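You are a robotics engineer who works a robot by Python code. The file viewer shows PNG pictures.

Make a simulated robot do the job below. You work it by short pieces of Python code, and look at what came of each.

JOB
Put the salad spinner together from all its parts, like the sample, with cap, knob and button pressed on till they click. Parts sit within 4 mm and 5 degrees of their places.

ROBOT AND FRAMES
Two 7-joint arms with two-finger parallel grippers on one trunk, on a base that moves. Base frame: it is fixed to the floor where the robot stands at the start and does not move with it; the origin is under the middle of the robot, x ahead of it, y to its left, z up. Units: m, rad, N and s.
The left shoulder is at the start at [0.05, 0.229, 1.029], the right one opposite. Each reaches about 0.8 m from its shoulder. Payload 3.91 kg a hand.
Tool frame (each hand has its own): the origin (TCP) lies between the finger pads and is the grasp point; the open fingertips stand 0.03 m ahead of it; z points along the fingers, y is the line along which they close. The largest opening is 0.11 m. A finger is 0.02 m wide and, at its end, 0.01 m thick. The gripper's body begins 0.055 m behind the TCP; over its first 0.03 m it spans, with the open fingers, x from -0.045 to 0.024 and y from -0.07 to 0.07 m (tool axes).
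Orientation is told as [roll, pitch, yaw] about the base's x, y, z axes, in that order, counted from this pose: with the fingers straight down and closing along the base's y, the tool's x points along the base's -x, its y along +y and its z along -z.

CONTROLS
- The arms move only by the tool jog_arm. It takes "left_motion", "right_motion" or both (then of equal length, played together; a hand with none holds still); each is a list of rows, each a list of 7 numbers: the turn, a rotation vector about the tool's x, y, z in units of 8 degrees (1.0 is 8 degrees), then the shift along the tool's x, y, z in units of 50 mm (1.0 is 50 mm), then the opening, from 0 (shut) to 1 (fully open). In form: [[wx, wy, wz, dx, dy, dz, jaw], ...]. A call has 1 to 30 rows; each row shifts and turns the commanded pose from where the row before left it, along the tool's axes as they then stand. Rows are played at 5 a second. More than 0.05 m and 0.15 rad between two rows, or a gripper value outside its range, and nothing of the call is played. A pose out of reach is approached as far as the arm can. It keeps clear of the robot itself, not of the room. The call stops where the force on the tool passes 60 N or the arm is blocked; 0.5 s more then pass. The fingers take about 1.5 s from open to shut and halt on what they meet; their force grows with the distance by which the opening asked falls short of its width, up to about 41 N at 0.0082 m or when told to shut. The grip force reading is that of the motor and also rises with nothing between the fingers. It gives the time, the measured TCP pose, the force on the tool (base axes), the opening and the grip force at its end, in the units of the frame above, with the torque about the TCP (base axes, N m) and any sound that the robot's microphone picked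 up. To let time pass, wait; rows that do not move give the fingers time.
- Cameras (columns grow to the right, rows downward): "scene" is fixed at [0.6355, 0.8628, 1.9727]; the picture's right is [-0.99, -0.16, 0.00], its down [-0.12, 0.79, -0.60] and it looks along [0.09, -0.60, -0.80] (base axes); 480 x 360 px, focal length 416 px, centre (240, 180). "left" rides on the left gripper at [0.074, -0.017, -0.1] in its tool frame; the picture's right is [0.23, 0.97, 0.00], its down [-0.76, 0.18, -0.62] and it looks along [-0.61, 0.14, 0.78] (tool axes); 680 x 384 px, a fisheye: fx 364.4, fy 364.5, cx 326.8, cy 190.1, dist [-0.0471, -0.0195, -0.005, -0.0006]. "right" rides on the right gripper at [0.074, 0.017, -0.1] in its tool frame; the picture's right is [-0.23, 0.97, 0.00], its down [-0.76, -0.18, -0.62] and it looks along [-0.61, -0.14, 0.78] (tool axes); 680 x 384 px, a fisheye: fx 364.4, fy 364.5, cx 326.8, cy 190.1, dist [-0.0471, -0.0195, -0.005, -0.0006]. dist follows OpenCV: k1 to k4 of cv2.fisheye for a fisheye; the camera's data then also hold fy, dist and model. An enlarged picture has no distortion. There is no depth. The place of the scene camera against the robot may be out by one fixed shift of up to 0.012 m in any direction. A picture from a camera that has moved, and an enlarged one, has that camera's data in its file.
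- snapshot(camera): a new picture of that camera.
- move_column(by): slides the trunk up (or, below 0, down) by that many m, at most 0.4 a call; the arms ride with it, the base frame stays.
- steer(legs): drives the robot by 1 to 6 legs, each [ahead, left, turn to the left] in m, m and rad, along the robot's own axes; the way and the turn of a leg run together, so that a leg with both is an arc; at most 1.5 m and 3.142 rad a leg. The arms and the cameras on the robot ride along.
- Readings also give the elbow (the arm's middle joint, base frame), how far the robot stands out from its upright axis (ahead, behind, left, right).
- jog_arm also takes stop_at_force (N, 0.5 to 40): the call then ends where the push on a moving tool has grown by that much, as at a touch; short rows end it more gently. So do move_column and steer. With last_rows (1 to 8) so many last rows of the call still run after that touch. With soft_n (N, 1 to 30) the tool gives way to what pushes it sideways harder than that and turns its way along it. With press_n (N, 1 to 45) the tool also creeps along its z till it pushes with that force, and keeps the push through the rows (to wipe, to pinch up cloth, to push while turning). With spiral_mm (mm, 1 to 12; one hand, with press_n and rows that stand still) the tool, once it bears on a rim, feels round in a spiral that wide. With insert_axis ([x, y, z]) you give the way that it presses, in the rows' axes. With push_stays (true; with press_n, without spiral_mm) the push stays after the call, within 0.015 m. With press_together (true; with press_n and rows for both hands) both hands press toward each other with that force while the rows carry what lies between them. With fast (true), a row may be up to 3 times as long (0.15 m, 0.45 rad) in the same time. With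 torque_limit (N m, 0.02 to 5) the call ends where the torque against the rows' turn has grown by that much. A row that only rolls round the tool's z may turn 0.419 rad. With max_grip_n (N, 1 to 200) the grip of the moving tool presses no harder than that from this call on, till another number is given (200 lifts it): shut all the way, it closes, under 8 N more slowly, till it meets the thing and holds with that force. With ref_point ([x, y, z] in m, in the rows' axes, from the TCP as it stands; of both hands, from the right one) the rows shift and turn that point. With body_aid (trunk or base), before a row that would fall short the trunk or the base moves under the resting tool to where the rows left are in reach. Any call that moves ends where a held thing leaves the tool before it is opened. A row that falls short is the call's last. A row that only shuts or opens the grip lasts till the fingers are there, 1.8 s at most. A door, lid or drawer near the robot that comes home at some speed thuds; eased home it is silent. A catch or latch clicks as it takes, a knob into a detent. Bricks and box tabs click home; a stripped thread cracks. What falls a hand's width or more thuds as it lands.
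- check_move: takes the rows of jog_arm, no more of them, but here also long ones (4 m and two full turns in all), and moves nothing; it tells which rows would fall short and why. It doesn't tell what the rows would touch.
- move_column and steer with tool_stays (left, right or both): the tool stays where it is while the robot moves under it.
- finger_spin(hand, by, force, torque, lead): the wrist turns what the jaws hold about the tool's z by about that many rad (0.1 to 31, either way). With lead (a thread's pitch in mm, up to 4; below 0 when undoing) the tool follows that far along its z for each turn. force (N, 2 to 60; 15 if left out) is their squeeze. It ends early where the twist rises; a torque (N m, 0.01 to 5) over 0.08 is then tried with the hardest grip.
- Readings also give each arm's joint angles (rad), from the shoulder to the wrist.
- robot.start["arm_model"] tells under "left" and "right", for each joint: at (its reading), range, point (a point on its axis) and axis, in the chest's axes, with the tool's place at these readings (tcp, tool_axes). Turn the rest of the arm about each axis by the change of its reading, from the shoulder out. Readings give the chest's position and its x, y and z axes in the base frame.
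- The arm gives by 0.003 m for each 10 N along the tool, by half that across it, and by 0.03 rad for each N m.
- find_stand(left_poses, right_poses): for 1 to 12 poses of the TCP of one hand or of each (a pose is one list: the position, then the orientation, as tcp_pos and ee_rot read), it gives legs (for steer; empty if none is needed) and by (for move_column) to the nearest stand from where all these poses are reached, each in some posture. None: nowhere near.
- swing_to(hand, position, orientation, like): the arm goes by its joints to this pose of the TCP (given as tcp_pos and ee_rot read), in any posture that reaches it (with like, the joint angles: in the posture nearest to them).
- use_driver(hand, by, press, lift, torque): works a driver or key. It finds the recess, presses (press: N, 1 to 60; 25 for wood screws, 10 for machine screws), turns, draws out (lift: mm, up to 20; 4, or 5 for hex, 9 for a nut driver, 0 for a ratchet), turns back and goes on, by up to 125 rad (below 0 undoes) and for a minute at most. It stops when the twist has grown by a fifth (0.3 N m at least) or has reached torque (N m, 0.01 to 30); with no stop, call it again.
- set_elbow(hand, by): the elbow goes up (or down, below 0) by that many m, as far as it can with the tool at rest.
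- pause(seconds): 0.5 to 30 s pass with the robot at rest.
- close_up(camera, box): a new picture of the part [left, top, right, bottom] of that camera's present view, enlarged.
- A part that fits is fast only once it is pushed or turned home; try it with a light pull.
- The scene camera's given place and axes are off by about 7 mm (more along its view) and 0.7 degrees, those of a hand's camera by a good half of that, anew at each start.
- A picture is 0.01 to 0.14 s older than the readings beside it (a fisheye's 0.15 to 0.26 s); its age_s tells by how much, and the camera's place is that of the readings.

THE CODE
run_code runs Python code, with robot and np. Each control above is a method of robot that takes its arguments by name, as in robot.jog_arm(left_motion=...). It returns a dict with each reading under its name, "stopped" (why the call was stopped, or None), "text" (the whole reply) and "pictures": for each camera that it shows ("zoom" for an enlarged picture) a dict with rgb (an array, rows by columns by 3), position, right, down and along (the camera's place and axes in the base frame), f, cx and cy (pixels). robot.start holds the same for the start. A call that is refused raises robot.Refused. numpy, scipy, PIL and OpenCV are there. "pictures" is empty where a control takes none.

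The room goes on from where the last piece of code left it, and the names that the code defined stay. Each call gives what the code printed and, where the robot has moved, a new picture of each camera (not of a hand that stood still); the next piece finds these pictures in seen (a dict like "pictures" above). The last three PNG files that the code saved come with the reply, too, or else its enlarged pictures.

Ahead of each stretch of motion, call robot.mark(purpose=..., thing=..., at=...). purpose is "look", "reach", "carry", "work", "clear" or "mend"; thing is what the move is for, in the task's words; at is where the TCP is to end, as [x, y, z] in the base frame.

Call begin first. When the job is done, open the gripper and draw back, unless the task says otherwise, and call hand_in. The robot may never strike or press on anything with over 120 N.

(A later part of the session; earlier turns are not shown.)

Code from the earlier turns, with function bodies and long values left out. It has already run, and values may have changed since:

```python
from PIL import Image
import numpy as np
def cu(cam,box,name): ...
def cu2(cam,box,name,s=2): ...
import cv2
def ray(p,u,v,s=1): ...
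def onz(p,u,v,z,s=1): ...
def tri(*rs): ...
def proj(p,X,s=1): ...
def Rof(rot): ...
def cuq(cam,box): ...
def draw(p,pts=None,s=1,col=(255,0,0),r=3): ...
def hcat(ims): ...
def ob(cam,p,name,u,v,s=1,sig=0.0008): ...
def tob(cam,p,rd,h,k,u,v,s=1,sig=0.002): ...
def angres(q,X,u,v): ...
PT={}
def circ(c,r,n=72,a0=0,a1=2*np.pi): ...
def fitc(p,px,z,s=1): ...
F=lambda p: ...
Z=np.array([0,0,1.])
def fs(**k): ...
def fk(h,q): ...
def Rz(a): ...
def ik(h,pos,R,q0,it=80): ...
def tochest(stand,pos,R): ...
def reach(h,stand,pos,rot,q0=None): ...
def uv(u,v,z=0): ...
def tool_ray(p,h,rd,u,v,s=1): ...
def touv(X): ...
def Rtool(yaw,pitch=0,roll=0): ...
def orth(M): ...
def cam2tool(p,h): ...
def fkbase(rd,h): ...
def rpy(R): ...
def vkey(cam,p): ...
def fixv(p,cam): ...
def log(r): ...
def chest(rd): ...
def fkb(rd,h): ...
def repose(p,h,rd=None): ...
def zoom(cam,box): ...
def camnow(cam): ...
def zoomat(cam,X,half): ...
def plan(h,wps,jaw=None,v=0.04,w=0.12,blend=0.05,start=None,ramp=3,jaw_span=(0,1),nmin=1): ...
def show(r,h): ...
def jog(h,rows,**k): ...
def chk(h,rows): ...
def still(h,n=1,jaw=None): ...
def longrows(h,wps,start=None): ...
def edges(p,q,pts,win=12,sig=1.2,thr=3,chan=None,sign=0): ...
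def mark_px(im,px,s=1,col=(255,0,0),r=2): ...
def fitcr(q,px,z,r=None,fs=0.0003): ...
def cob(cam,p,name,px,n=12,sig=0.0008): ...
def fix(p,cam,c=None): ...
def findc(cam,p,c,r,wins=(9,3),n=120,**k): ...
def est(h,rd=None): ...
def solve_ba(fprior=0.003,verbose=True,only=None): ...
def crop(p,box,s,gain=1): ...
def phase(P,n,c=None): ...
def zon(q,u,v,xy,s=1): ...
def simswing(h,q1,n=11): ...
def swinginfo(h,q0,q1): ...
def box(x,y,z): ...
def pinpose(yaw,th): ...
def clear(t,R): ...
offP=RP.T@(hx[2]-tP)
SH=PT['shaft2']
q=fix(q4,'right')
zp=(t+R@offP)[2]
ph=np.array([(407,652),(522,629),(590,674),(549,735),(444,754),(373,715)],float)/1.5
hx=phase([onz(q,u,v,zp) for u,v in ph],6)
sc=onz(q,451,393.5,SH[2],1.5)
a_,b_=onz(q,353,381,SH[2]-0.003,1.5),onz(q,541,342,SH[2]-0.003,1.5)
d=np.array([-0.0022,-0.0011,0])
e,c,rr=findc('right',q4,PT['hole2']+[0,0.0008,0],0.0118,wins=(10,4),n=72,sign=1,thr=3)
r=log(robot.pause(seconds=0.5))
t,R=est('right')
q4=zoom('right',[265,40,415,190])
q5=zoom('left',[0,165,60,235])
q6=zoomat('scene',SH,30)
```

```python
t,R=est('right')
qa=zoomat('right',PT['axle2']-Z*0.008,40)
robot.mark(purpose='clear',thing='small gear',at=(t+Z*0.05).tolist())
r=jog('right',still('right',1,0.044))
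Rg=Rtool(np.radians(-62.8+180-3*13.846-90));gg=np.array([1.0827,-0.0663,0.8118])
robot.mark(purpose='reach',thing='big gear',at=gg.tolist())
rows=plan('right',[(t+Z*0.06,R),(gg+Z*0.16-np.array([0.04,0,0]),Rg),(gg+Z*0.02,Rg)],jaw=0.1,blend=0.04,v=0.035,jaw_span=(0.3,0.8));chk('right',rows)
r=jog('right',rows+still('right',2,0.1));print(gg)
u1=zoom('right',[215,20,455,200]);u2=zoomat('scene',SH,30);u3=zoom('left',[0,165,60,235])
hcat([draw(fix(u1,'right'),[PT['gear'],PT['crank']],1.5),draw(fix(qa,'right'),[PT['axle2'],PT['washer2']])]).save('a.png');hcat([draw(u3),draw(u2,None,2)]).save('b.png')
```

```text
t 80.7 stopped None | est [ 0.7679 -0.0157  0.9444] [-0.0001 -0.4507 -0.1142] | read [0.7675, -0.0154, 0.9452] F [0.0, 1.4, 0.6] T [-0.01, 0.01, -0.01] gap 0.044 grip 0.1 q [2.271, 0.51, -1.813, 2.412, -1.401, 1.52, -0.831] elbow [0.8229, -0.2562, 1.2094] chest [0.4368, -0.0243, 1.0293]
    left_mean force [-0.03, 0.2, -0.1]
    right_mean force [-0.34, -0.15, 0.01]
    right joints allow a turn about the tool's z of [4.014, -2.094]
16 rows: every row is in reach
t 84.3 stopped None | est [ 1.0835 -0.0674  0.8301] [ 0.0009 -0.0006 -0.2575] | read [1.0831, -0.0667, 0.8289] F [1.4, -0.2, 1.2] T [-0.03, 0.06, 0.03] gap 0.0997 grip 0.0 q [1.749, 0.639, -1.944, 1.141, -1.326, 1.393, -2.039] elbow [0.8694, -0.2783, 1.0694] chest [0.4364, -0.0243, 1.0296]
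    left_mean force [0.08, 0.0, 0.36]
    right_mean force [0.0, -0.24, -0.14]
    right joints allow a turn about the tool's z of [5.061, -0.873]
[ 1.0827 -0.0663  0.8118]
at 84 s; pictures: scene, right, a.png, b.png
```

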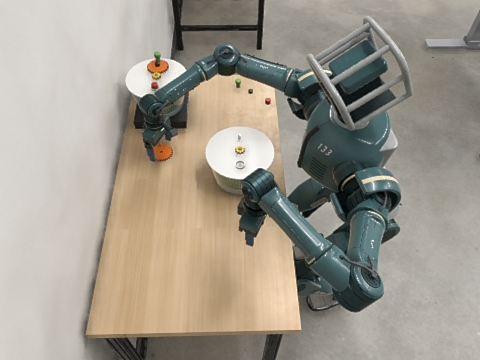

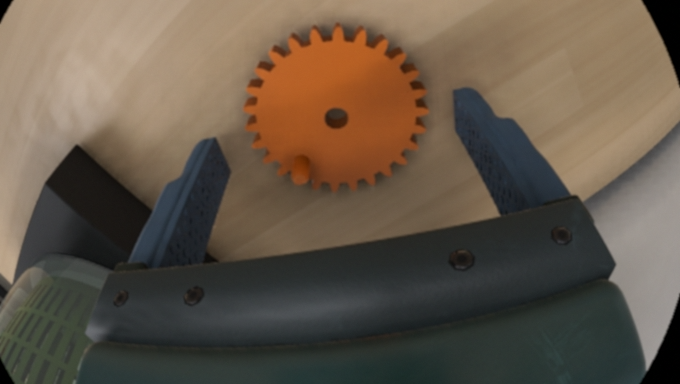

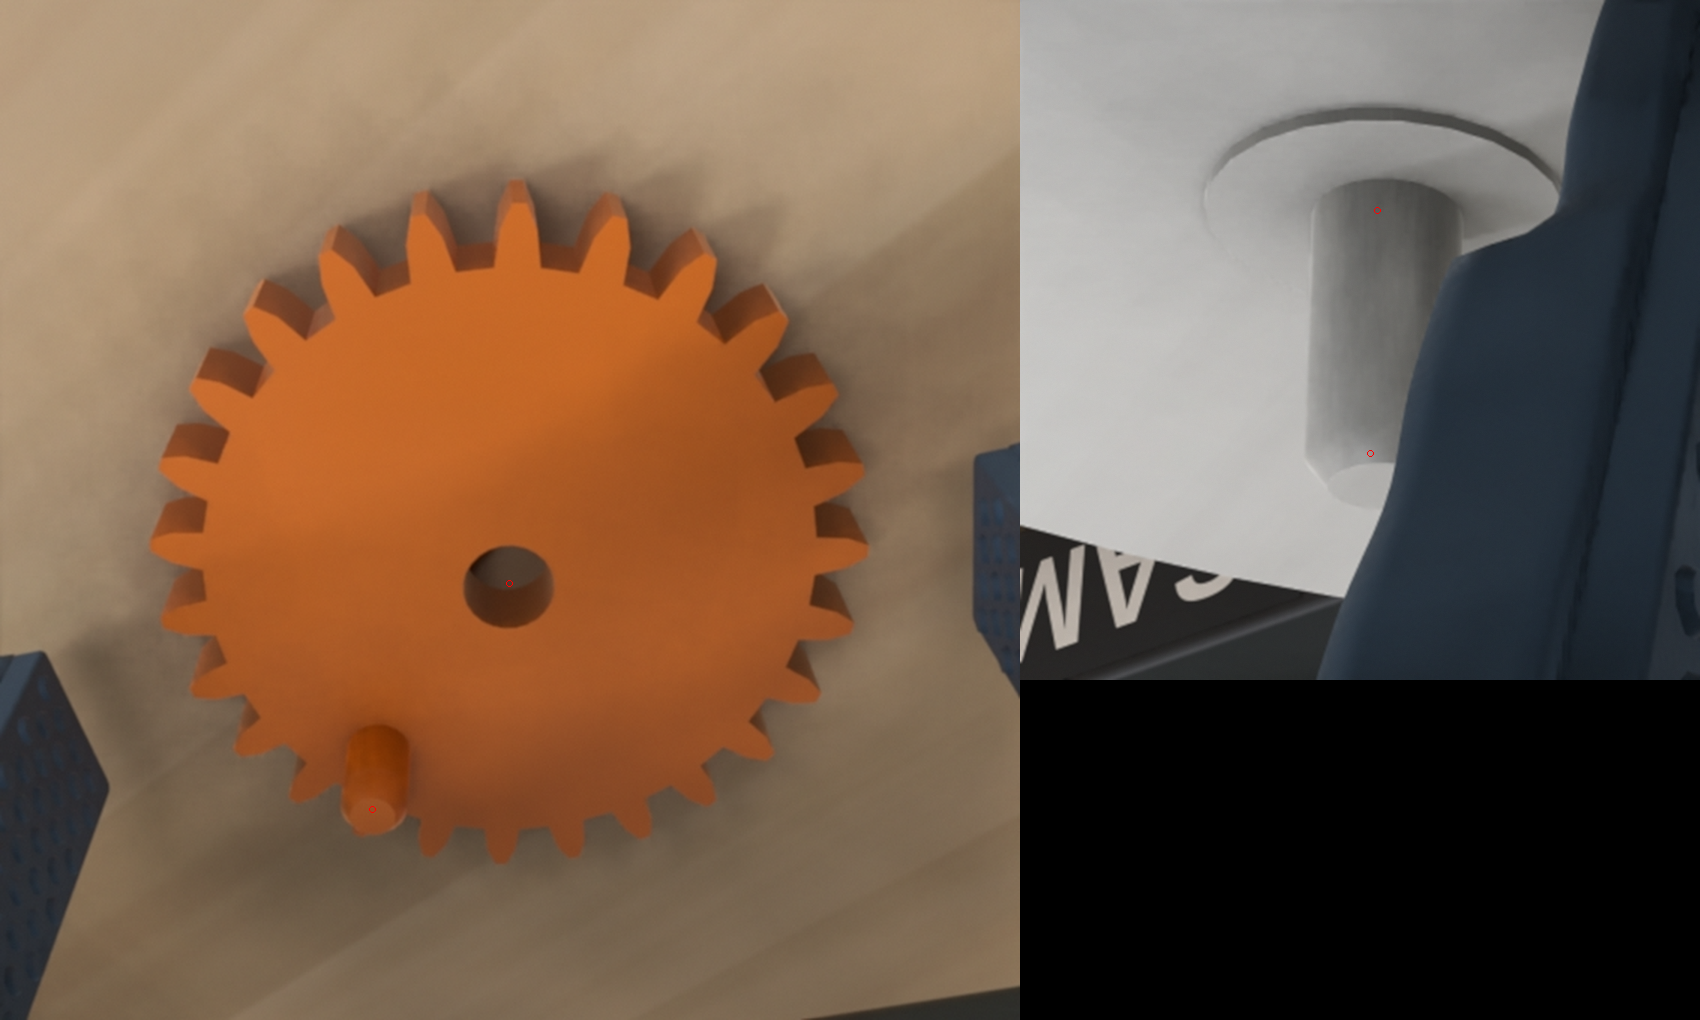

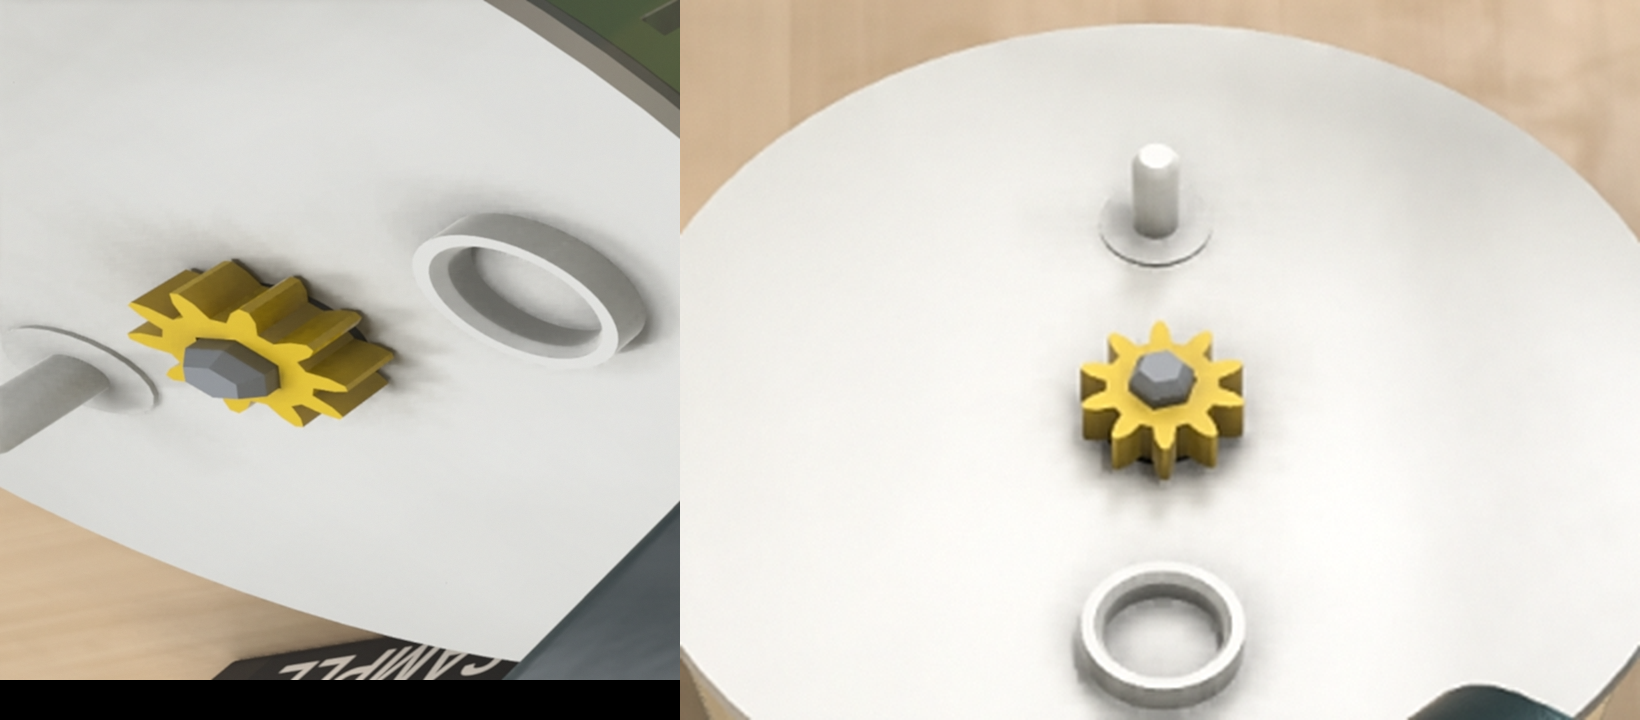

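```python
ob('right',qa,'washer2',366,213,sig=0.0012);ob('right',qa,'axle2',358,487,sig=0.0012);ob('right',u1,'gear',509,587.5,1.5);ob('right',u1,'crank',372,816,1.5,0.0012)
s=solve_ba(only=['A','shaft2','ring2','axle2','washer2','hole2','gear','crank'])
q=fix(u1,'right');zg=PT['gear'][2];a_=onz(q,517,200,zg,1.5);print('thickness',zg-zon(q,517,180,a_,1.5))
pt=phase([onz(F(u2),u-680,v,0.9205,2) for u,v in[(1160,321),(1210,332),(1242,362),(1244,401),(1214,435),(1164,448),(1114,438),(1082,407),(1080,367),(1111,335)]],10);print('pinion teeth',pt)
t,R=est('right');gg=np.r_[PT['gear'][:2],0.8118]
r=jog('right',plan('right',[(gg,Rg)],v=0.005,ramp=1,jaw=0.094),stop_at_force=4)
r=jog('right',still('right',2,0.0),max_grip_n=30)
tG,RG=est('right');u4=zoom('right',[215,20,455,220])
draw(fix(u4,'right'),[PT['gear'],PT['crank']],1.5).save('a.png')
```

```text
cost 35.759108978705854 g [-0.0003  0.0009 -0.      0.0016] f [0.0004 0.0001 0.0001] [0.0028 0.0016 0.0024]
scene [-0.0065 -0.0005 -0.0089 -0.0056  0.0152  0.0045] [0.0017 0.0018 0.001  0.0027 0.0024 0.0039]
left [-0.0016 -0.0022 -0.0001 -0.0027  0.0008  0.0054] [0.0012 0.0011 0.0011 0.0002 0.0005 0.0008]
right [ 0.0001  0.0038 -0.0037 -0.0032  0.0025 -0.0005] [0.0017 0.0016 0.0012 0.0003 0.0005 0.0008]
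A [0.5232 0.4908 0.7786] [0.0008 0.0009 0.0013] 
axle2 [ 0.7911 -0.0714  0.9307] [0.0005 0.0005 0.0008] 
crank [ 1.0955 -0.0912  0.8041] [0.0007 0.0005 0.001 ] 
gear [ 1.0827 -0.0662  0.7904] [0.0006 0.0004 0.001 ] 
hole2 [ 0.7817 -0.0174  0.9089] [0.0005 0.0006 0.001 ] 
ring2 [0.7708 0.0416 0.9158] [0.0006 0.0007 0.001 ] 
shaft2 [ 0.7816 -0.0174  0.9253] [0.0005 0.0006 0.0009] 
washer2 [ 0.7911 -0.0711  0.9099] [0.0005 0.0005 0.0008] 
right [ 1.0813 -0.0321  0.8984] [-0.0002  0.0002  0.      0.0002  0.0002  0.    ]
right [0.6598 0.013  1.0026] [ 0.0002 -0.0003  0.0001 -0.0003 -0.0002 -0.    ]
right [ 1.0158 -0.0329  0.9307] [ 0.0003  0.      0.      0.     -0.0003  0.    ]
big [('left', 'pin', 1.8)]
thickness 0.008273484949047005
pinion teeth (-6.5, 0.0174, array([ 0.7812, -0.0172,  0.9205]))
t 85.6 stopped None | est [ 1.0817 -0.0676  0.8117] [ 0.0016 -0.0006 -0.2473] | read [1.0809, -0.0676, 0.8106] F [0.6, 0.2, -0.1] T [0.01, 0.0, -0.02] gap 0.0936 grip 0.1 q [1.717, 0.641, -1.946, 1.148, -1.342, 1.36, -2.042] elbow [0.8718, -0.2765, 1.0639] chest [0.4364, -0.0243, 1.0296]
    right joints allow a turn about the tool's z of [5.061, -0.873]
t 87.0 stopped None | est [ 1.0815 -0.0672  0.8115] [ 0.0033  0.0002 -0.2476] | read [1.0809, -0.0674, 0.8104] F [0.8, -0.9, 1.5] T [0.02, -0.01, -0.01] gap 0.0815 grip 24.1 q [1.717, 0.641, -1.946, 1.148, -1.34, 1.358, -2.042] elbow [0.8718, -0.2765, 1.0639] chest [0.4365, -0.0242, 1.0296]
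    left_mean force [0.1, 0.03, -0.06]
    right_mean force [-0.05, -0.08, 0.18]
    right joints allow a turn about the tool's z of [5.061, -0.873]
at 87 s; pictures: scene, right, a.png
```

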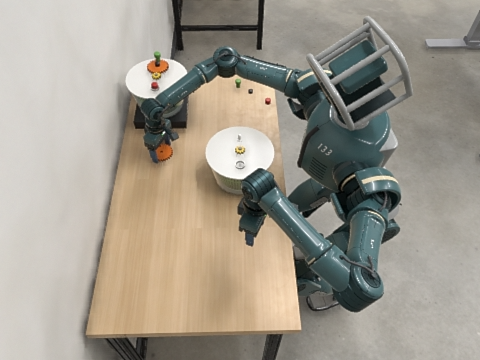

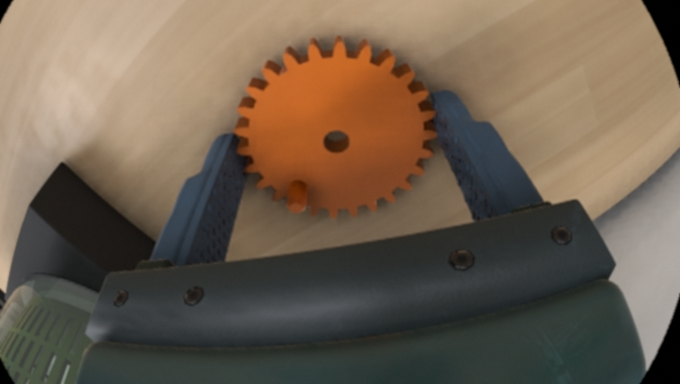

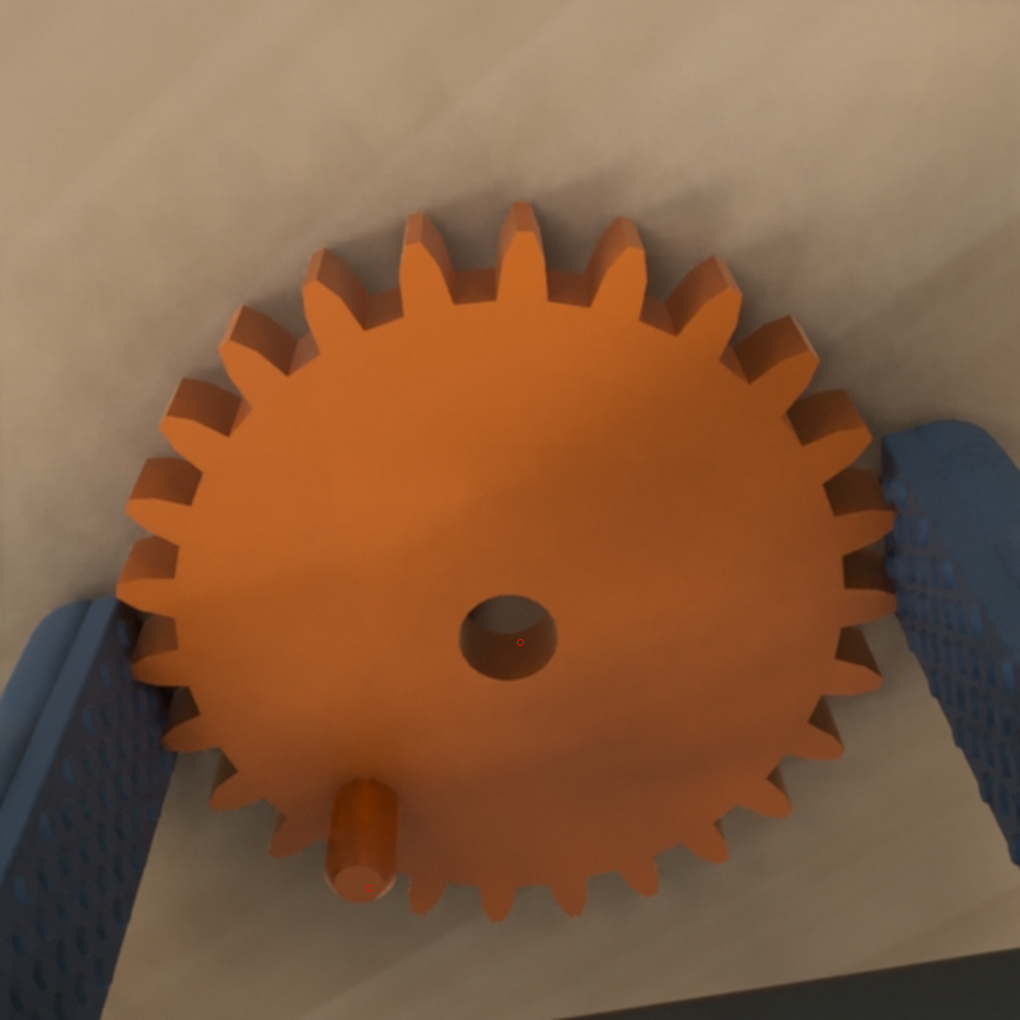

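```python
q=fix(u4,'right');zg=PT['gear'][2]
gt=np.array([(523,231),(634,250),(734,292),(815,356),(870,436),(894,519),(898,603),(880,682),(841,755),(788,816),(724,862),(653,896),(576,916),(497,922),(419,914),(273,855),(211,806),(164,744),(131,674),(117,593),(128,509),(162,424),(224,345),(309,283),(408,245)],float)/1.5
P_=np.array([onz(q,u,v,zg) for u,v in gt]);c,_=fitc(q,gt,zg);cG=np.r_[c[:2],zg];gph=phase(P_,26,cG);print(c,gph,onz(q,508.5,638.5,zg,1.5))
offG=RG.T@(cG-tG);print(offG)
gap_=gph[0]+180/26;gap_+=round((117.2-gap_)/(360/26))*360/26;print(gap_)
Rq=Rz(np.radians(99.7-gap_))@RG
AX=np.array([0.7913,-0.0711,0.9307])
tg=AX+Z*0.013-Rq@offG
robot.mark(purpose='carry',thing='big gear',at=(tg-Z*0.023).tolist())
rows=plan('right',[(np.r_[tG[0]-0.03,tG[1],tg[2]+0.035],RG),(tg+Z*0.035,Rq),(tg+Z*0.006,Rq)],v=0.035,blend=0.05)
rows+=plan('right',[(tg,Rq)],v=0.003,ramp=1,start=(tg+Z*0.006,Rq));chk('right',rows)
r=jog('right',rows+still('right',2),max_grip_n=200);print(tg,rpy(Rq))
t,R=est('right');print('gear top',t+R@offG)
u5=zoom('right',[215,0,535,220]);u6=zoomat('scene',AX,30);u7=zoom('left',[0,165,60,235])
draw(fix(u5,'right'),[t+R@offG,PT['shaft2'],PT['ring2']],1.5).save('a.png');hcat([draw(u7),draw(u6,None,2)]).save('b.png')
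```

```text
[ 1.0817 -0.0671  0.0411] (-0.4, 0.0411, array([ 1.0817, -0.0671,  0.7904])) [ 1.0817 -0.0671  0.7904]
[-0.0002  0.0001  0.0211]
117.2923076923077
19 rows: every row is in reach
t 91.3 stopped None | est [ 0.7909 -0.07    0.9684] [-0.0032 -0.0006 -0.5561] | read [0.7908, -0.0698, 0.969] F [0.0, 0.4, -1.0] T [-0.01, 0.02, 0.01] gap 0.0812 grip 40.3 q [2.255, 0.908, -1.824, 2.265, -1.065, 1.546, -0.897] elbow [0.8062, -0.3707, 1.1569] chest [0.4363, -0.024, 1.0303]
    left_mean force [0.13, -0.22, 0.04]
    right_mean force [-0.14, -0.13, -0.41]
    right joints allow a turn about the tool's z of [4.189, -2.094]
[ 0.7911 -0.0711  0.9648] [ 0.0033  0.0002 -0.5547]
gear top [ 0.7911 -0.0701  0.9473]
at 91 s; pictures: scene, right, a.png, b.png
```

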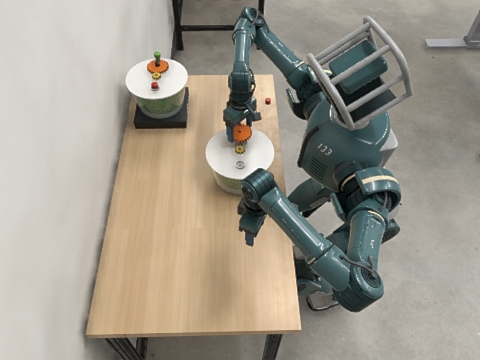

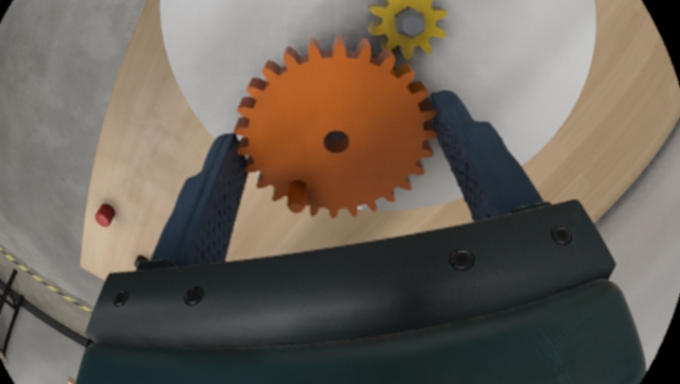

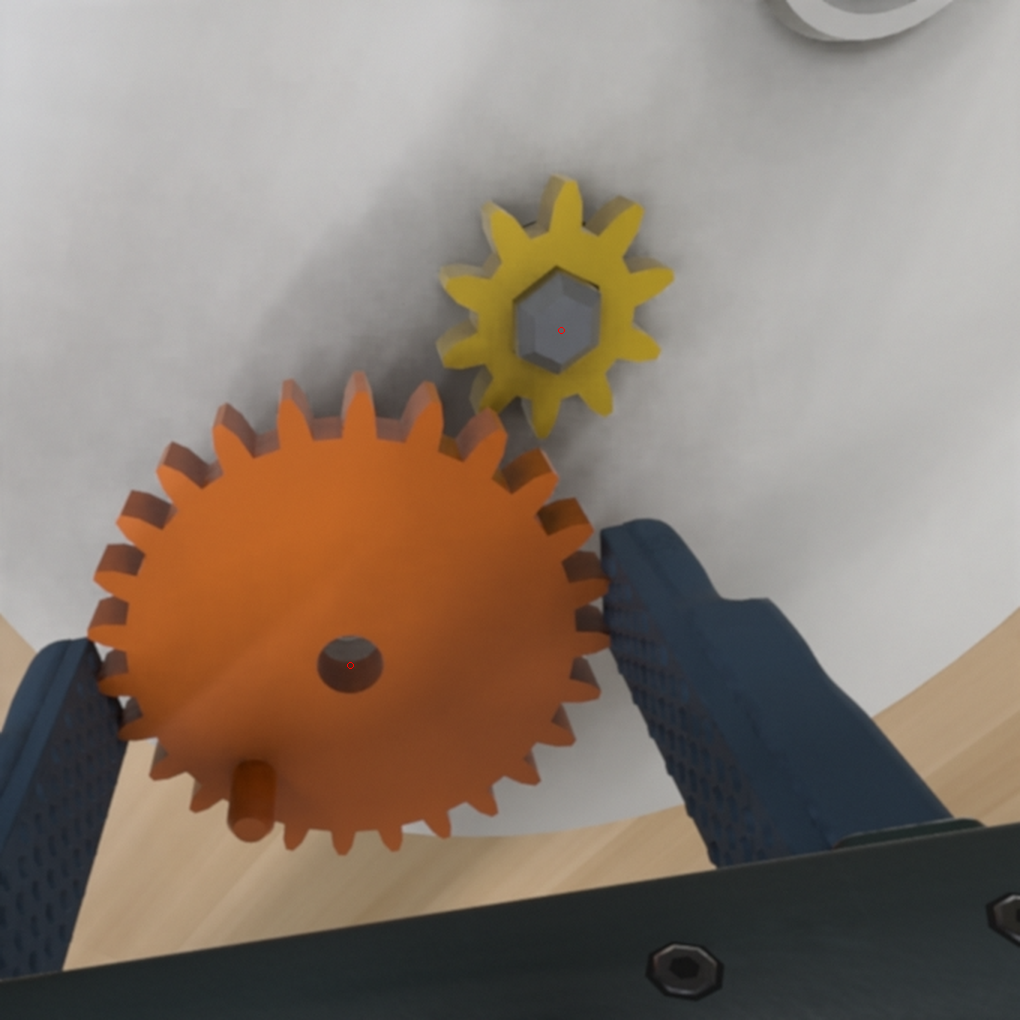

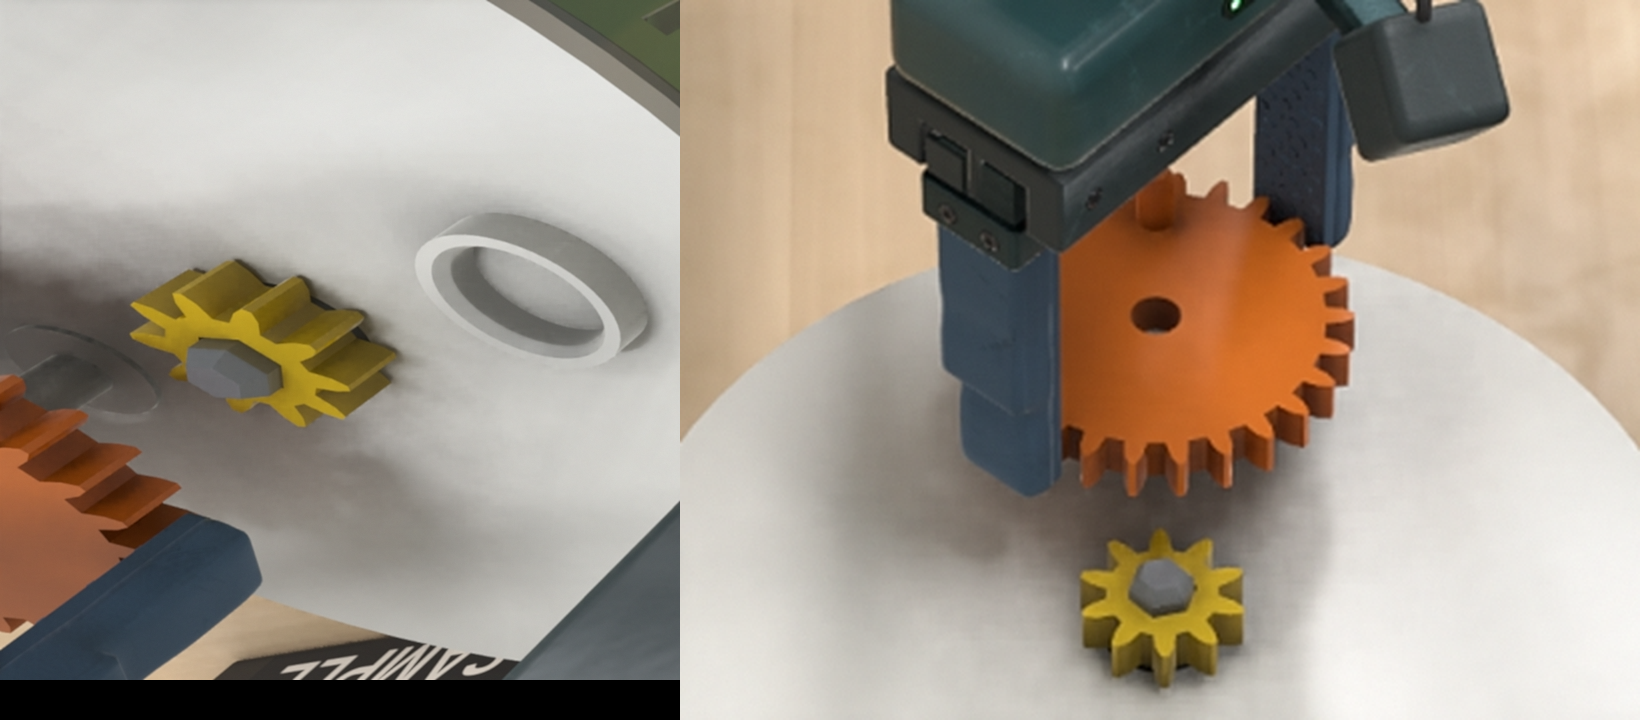

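```python
t,R=est('right');q=fix(u5,'right')
ptp=np.array([(571,180),(641,207),(674,274),(658,355),(607,414),(543,437),(444,363),(444,283),(493,210)],float)/1.5
c,_=fitc(q,ptp,0.9209);cP=np.r_[c[:2],0.9209];print(c,phase([onz(q,u,v,0.9209) for u,v in ptp],10,cP))
AXr=cP+(PT['axle2']-pt[2]);print('axle by pinion',AXr)
def yellow_centre(p,cam,c,z):
    # rectify and take the top face's tooth tips by a circle through the outermost yellow points
    q=fix(p,cam);g=np.arange(-0.024,0.024,0.0001);X,Y=np.meshgrid(c[0]+g,c[1]+g);px=proj(q,np.c_[X.ravel(),Y.ravel(),np.full(X.size,z)]).astype(np.float32)-0.5
    im=cv2.remap(p['rgb'],px[:,0].reshape(X.shape),px[:,1].reshape(X.shape),cv2.INTER_LINEAR).astype(np.float32)
    return np.clip((im[...,1]-im[...,2])/(im.sum(2)+1)-0.1,0,1)*(im[...,1]>0.68*im[...,0])
ref=yellow_centre(u5,'right',cP,0.9209)
def pin_now(p):
    cur=yellow_centre(p,'right',cP,0.9209);m=cv2.matchTemplate(cur.astype(np.float32),ref[40:-40,40:-40].astype(np.float32),cv2.TM_CCOEFF_NORMED);_,mx,_,l=cv2.minMaxLoc(m)
    return cP+np.r_[(np.array(l)-40)*0.0001,0],mx
d=np.r_[(AXr-(t+R@offG))[:2],0];print(d)
r=jog('right',plan('right',[(t+d-Z*0.006,R)],v=0.002,ramp=1)+still('right',2))
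t,R=est('right');u5=zoom('right',[215,0,535,220]);u6=zoomat('scene',AX,30);pn,mx=pin_now(u5)
print('gear top',t+R@offG,'pinion',pn,mx,'offset',t+R@offG-(pn+PT['axle2']-pt[2]))
hcat([draw(u5),draw(F(u6),[np.r_[PT['axle2'][:2],(t+R@offG)[2]]],2)]).save('b.png')
```

```text
[ 0.7809 -0.017   0.0175] (-6.8, 0.0175, array([ 0.7809, -0.017 ,  0.9209]))
axle by pinion [ 0.7908 -0.0711  0.9311]
[-0.0003 -0.0011  0.    ]
t 92.6 stopped None | est [ 0.7908 -0.0713  0.9614] [ 0.0046  0.001  -0.5552] | read [0.791, -0.071, 0.9608] F [-0.7, 2.0, 2.5] T [0.11, -0.01, 0.0] gap 0.0812 grip 40.4 q [2.243, 0.922, -1.829, 2.283, -1.086, 1.531, -0.894] elbow [0.8109, -0.3754, 1.1525] chest [0.4361, -0.0239, 1.0303]
    left_mean force [-0.1, 0.32, 0.25]
    right_mean force [0.03, 2.78, 2.55]
    right joints allow a turn about the tool's z of [4.189, -2.094]
gear top [ 0.791  -0.0712  0.9403] pinion [ 0.7811 -0.0171  0.9209] 0.9952782392501831 offset [0.0001 0.     0.0092]
at 93 s; pictures: scene, right, b.png
```

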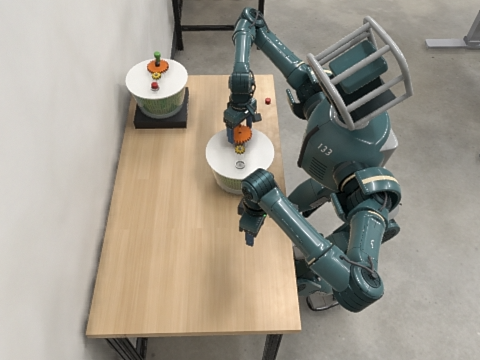

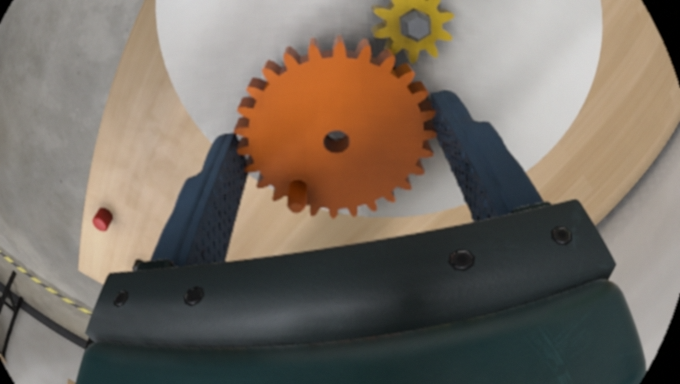

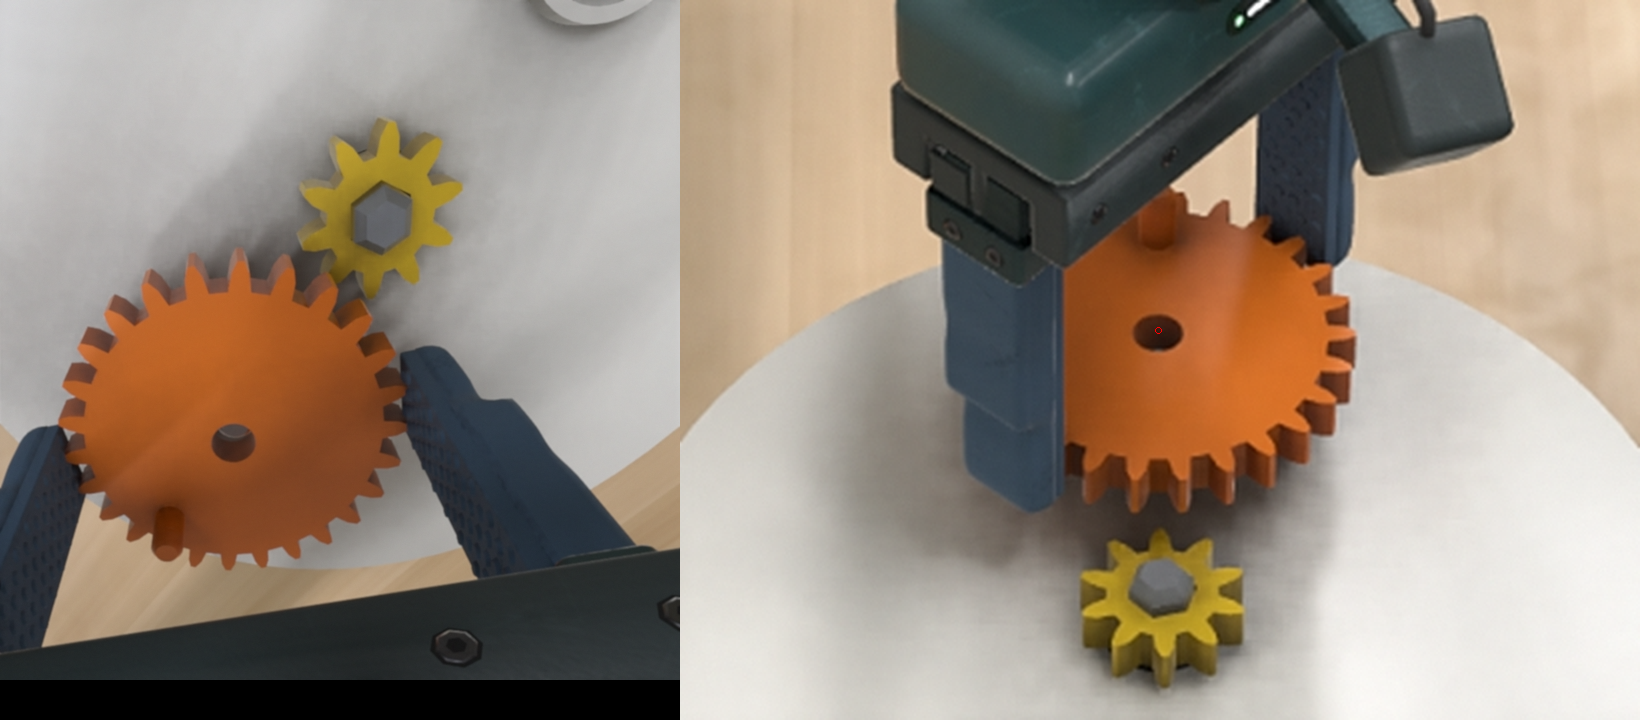

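```python
t,R=est('right');u8=zoomat('right',t+R@offG,25)
q=fix(u8,'right');cg=t+R@offG
im=draw(q,circ(cg,0.0054,24));mark_px(im,proj(q,circ(cg-Z*0.01,0.0054,24)),col=(0,255,0));mark_px(im,proj(q,circ(PT['axle2'],0.0033,24)),col=(0,0,255))
hcat([im,crop(u8,(170,150,510,490),2,2.5)]).save('a.png')
```

```text
at 93 s; pictures: a.png
```

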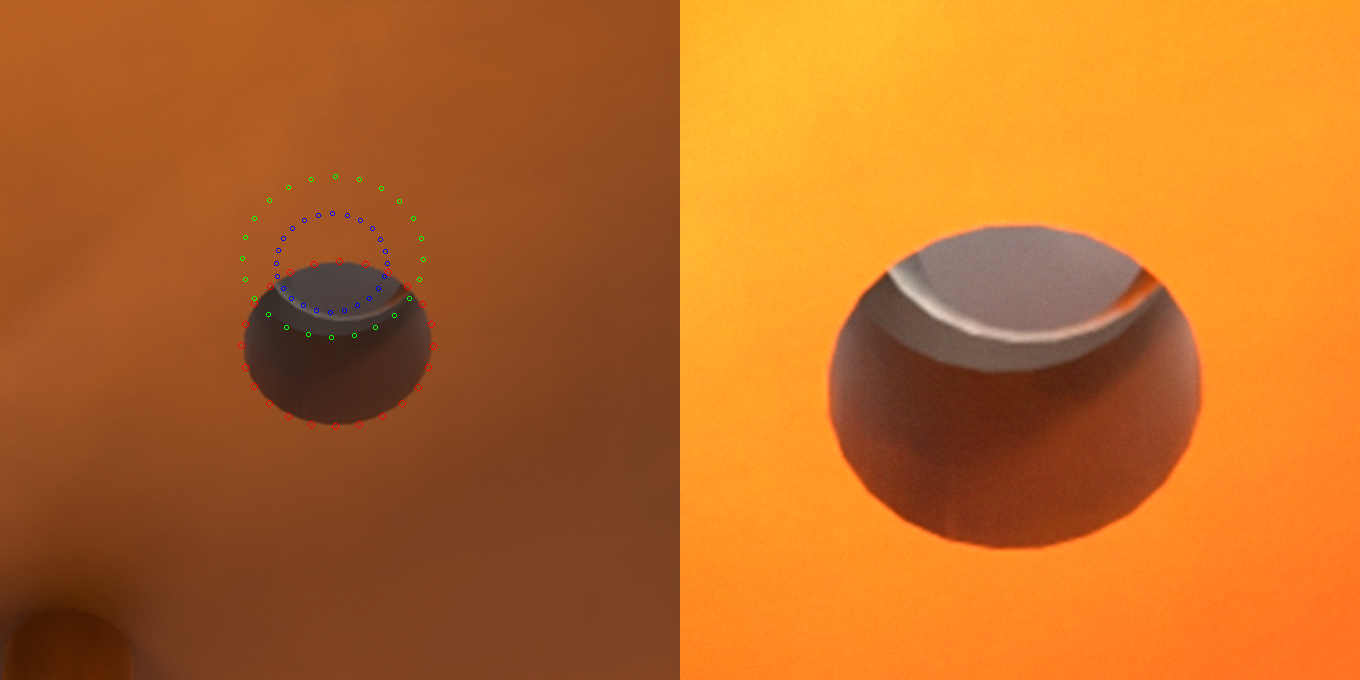

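```python
t,R=est('right');d=np.array([0.0003,0.0009,0])
r=jog('right',plan('right',[(t+d,R)],v=0.002,ramp=1)+plan('right',[(t+d-Z*0.008,R)],v=0.002,ramp=1,start=(t+d,R))+still('right',2),stop_at_force=6)
t,R=est('right');u5=zoom('right',[305,0,465,160]);u6=zoomat('scene',AX,30);pn,mx=pin_now(u5)
print('gear top',t+R@offG,'pinion',pn,mx,'offset',t+R@offG-(pn+PT['axle2']-pt[2]))
hcat([draw(u5),draw(u6,None,2)]).save('b.png')
```

```text
t 94.4 stopped None | est [ 0.7912 -0.0711  0.953 ] [ 0.0002  0.0011 -0.5559] | read [0.7912, -0.0716, 0.9529] F [0.5, 0.1, -0.6] T [0.01, 0.02, 0.01] gap 0.0812 grip 40.3 q [2.224, 0.918, -1.84, 2.29, -1.108, 1.518, -0.888] elbow [0.8125, -0.3703, 1.1478] chest [0.4363, -0.024, 1.0303]
    left_mean force [0.32, 0.82, 0.21]
    right_mean force [0.02, -0.07, -0.41]
    right joints allow a turn about the tool's z of [4.189, -2.094]
gear top [ 0.7914 -0.0711  0.9319] pinion [ 0.7804 -0.0175  0.9209] 0.9698066711425781 offset [0.0011 0.0006 0.0008]
at 94 s; pictures: scene, right, b.png
```

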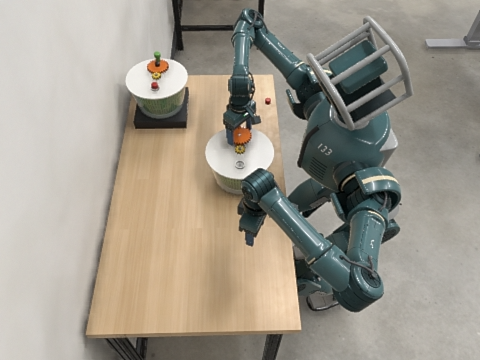

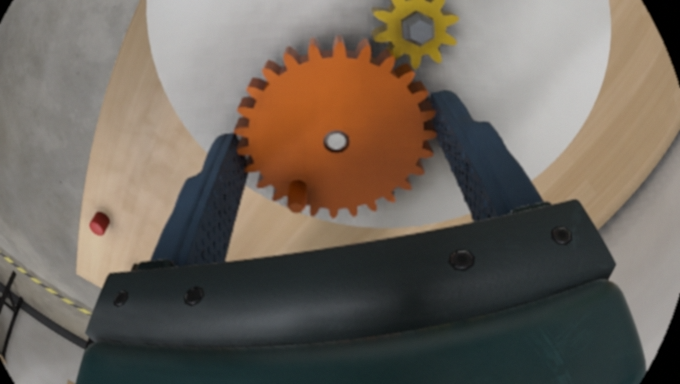

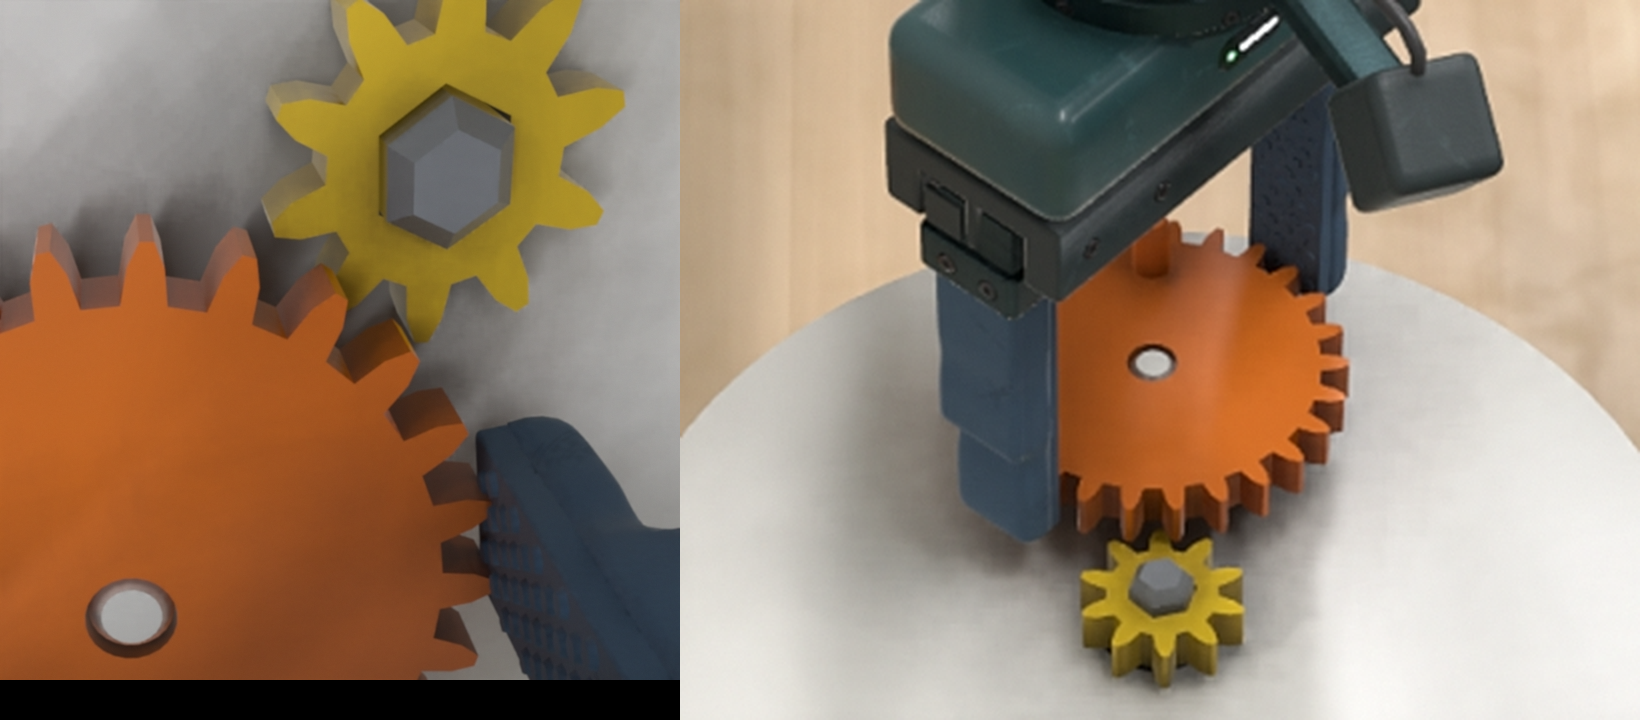

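```python
t,R=est('right');q=fix(u5,'right');cg=t+R@offG
g_=[onz(q,u,v,cg[2]) for u,v in[(147,242),(252,255),(342,297),(414,357),(465,428)]];cg=onz(q,131,619,cg[2])
ptp=np.array([(624,98),(601,218),(521,309),(422,341),(274,229),(281,106)],float);c,_=fitc(q,ptp,0.9209);cp=np.r_[c[:2],0.9209]
pp=phase([onz(q,u,v,0.9209) for u,v in ptp],10,cp);gp_=phase(g_,26,cg)
beta=np.degrees(np.arctan2(*(cg-cp)[[1,0]]));dp=(pp[0]-beta+18)%36-18;dg=(gp_[0]+180/26-(beta+180)+180/26)%(360/26)-180/26
print(cg,cp,beta,dp,dg,'turn',-dp*10/26-dg)
def rect(p,cam,c,z,half=0.03,res=0.0001):
    q=fix(p,cam);g=np.arange(-half,half,res);X,Y=np.meshgrid(c[0]+g,c[1]-g);px=proj(q,np.c_[X.ravel(),Y.ravel(),np.full(X.size,z)]).astype(np.float32)-0.5
    return cv2.remap(p['rgb'],px[:,0].reshape(X.shape),px[:,1].reshape(X.shape),cv2.INTER_LINEAR)
m=cp+(cg-cp)*0.3
Image.fromarray((0.5*rect(u5,'right',m,0.9209)+0.5*rect(u5,'right',m,cg[2])).astype(np.uint8)).save('a.png')
```

```text
[ 0.7913 -0.0711  0.9319] [ 0.7805 -0.0175  0.9209] -78.62349289976818 -0.47650710023181375 -1.7303532540779791 turn 1.9136252157055997
at 94 s; pictures: a.png
```

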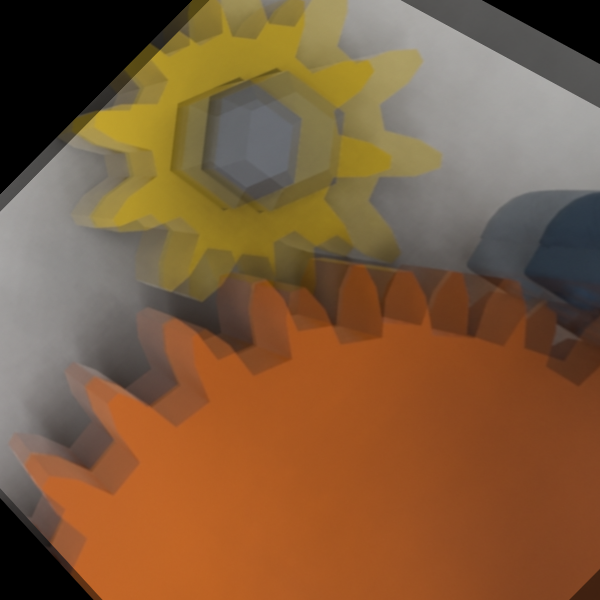

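```python
t,R=est('right');R2=Rz(np.radians(2.2))@R
rows=plan('right',[(t,R2)],w=0.02,ramp=1)+plan('right',[(t-Z*0.015,R2)],v=0.002,ramp=1,start=(t,R2))
r=jog('right',rows,stop_at_force=5)
r=log(robot.pause(seconds=0.5));show(r,'right')
t,R=est('right');print('gear top',t+R@offG)
u5=zoom('right',[265,10,475,220]);u6=zoomat('scene',AX,30)
hcat([draw(u5),draw(u6,None,2)]).save('b.png')
```

```text
t 96.8 stopped stopped in row 10 (right hand): the force on the tool changed by as much as was asked; the commanded pose now lies on the row's line, as far along as the tool got | est [ 0.7915 -0.071   0.9425] [ 0.0008  0.001  -0.5175] | read [0.7916, -0.0713, 0.942] F [0.9, 0.4, 0.7] T [-0.04, -0.01, 0.01] gap 0.0812 grip 39.9 q [2.194, 0.922, -1.843, 2.304, -1.141, 1.504, -0.916] elbow [0.8161, -0.3717, 1.144] chest [0.4362, -0.024, 1.0302]
    right joints allow a turn about the tool's z of [4.189, -2.094]
    stopped in row 10 (right hand) the force on the tool changed by as much as was asked; the commanded pose now lies on the row's line, as far along as the tool got
t 97.3 stopped None | est [ 0.7916 -0.0695  0.9425] [-0.0012  0.0012 -0.5173] | read [0.7922, -0.0687, 0.9429] F [-0.2, -0.8, 0.2] T [-0.01, -0.02, 0.0] gap 0.0812 grip 40.6 q [2.192, 0.918, -1.843, 2.302, -1.14, 1.503, -0.915] elbow [0.8124, -0.3703, 1.1444] chest [0.4363, -0.0241, 1.0303]
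    left_mean force [-0.08, 0.21, -0.17]
    right_mean force [-0.13, -0.25, 0.37]
gear top [ 0.7917 -0.0695  0.9214]
at 97 s; pictures: scene, right, b.png
```

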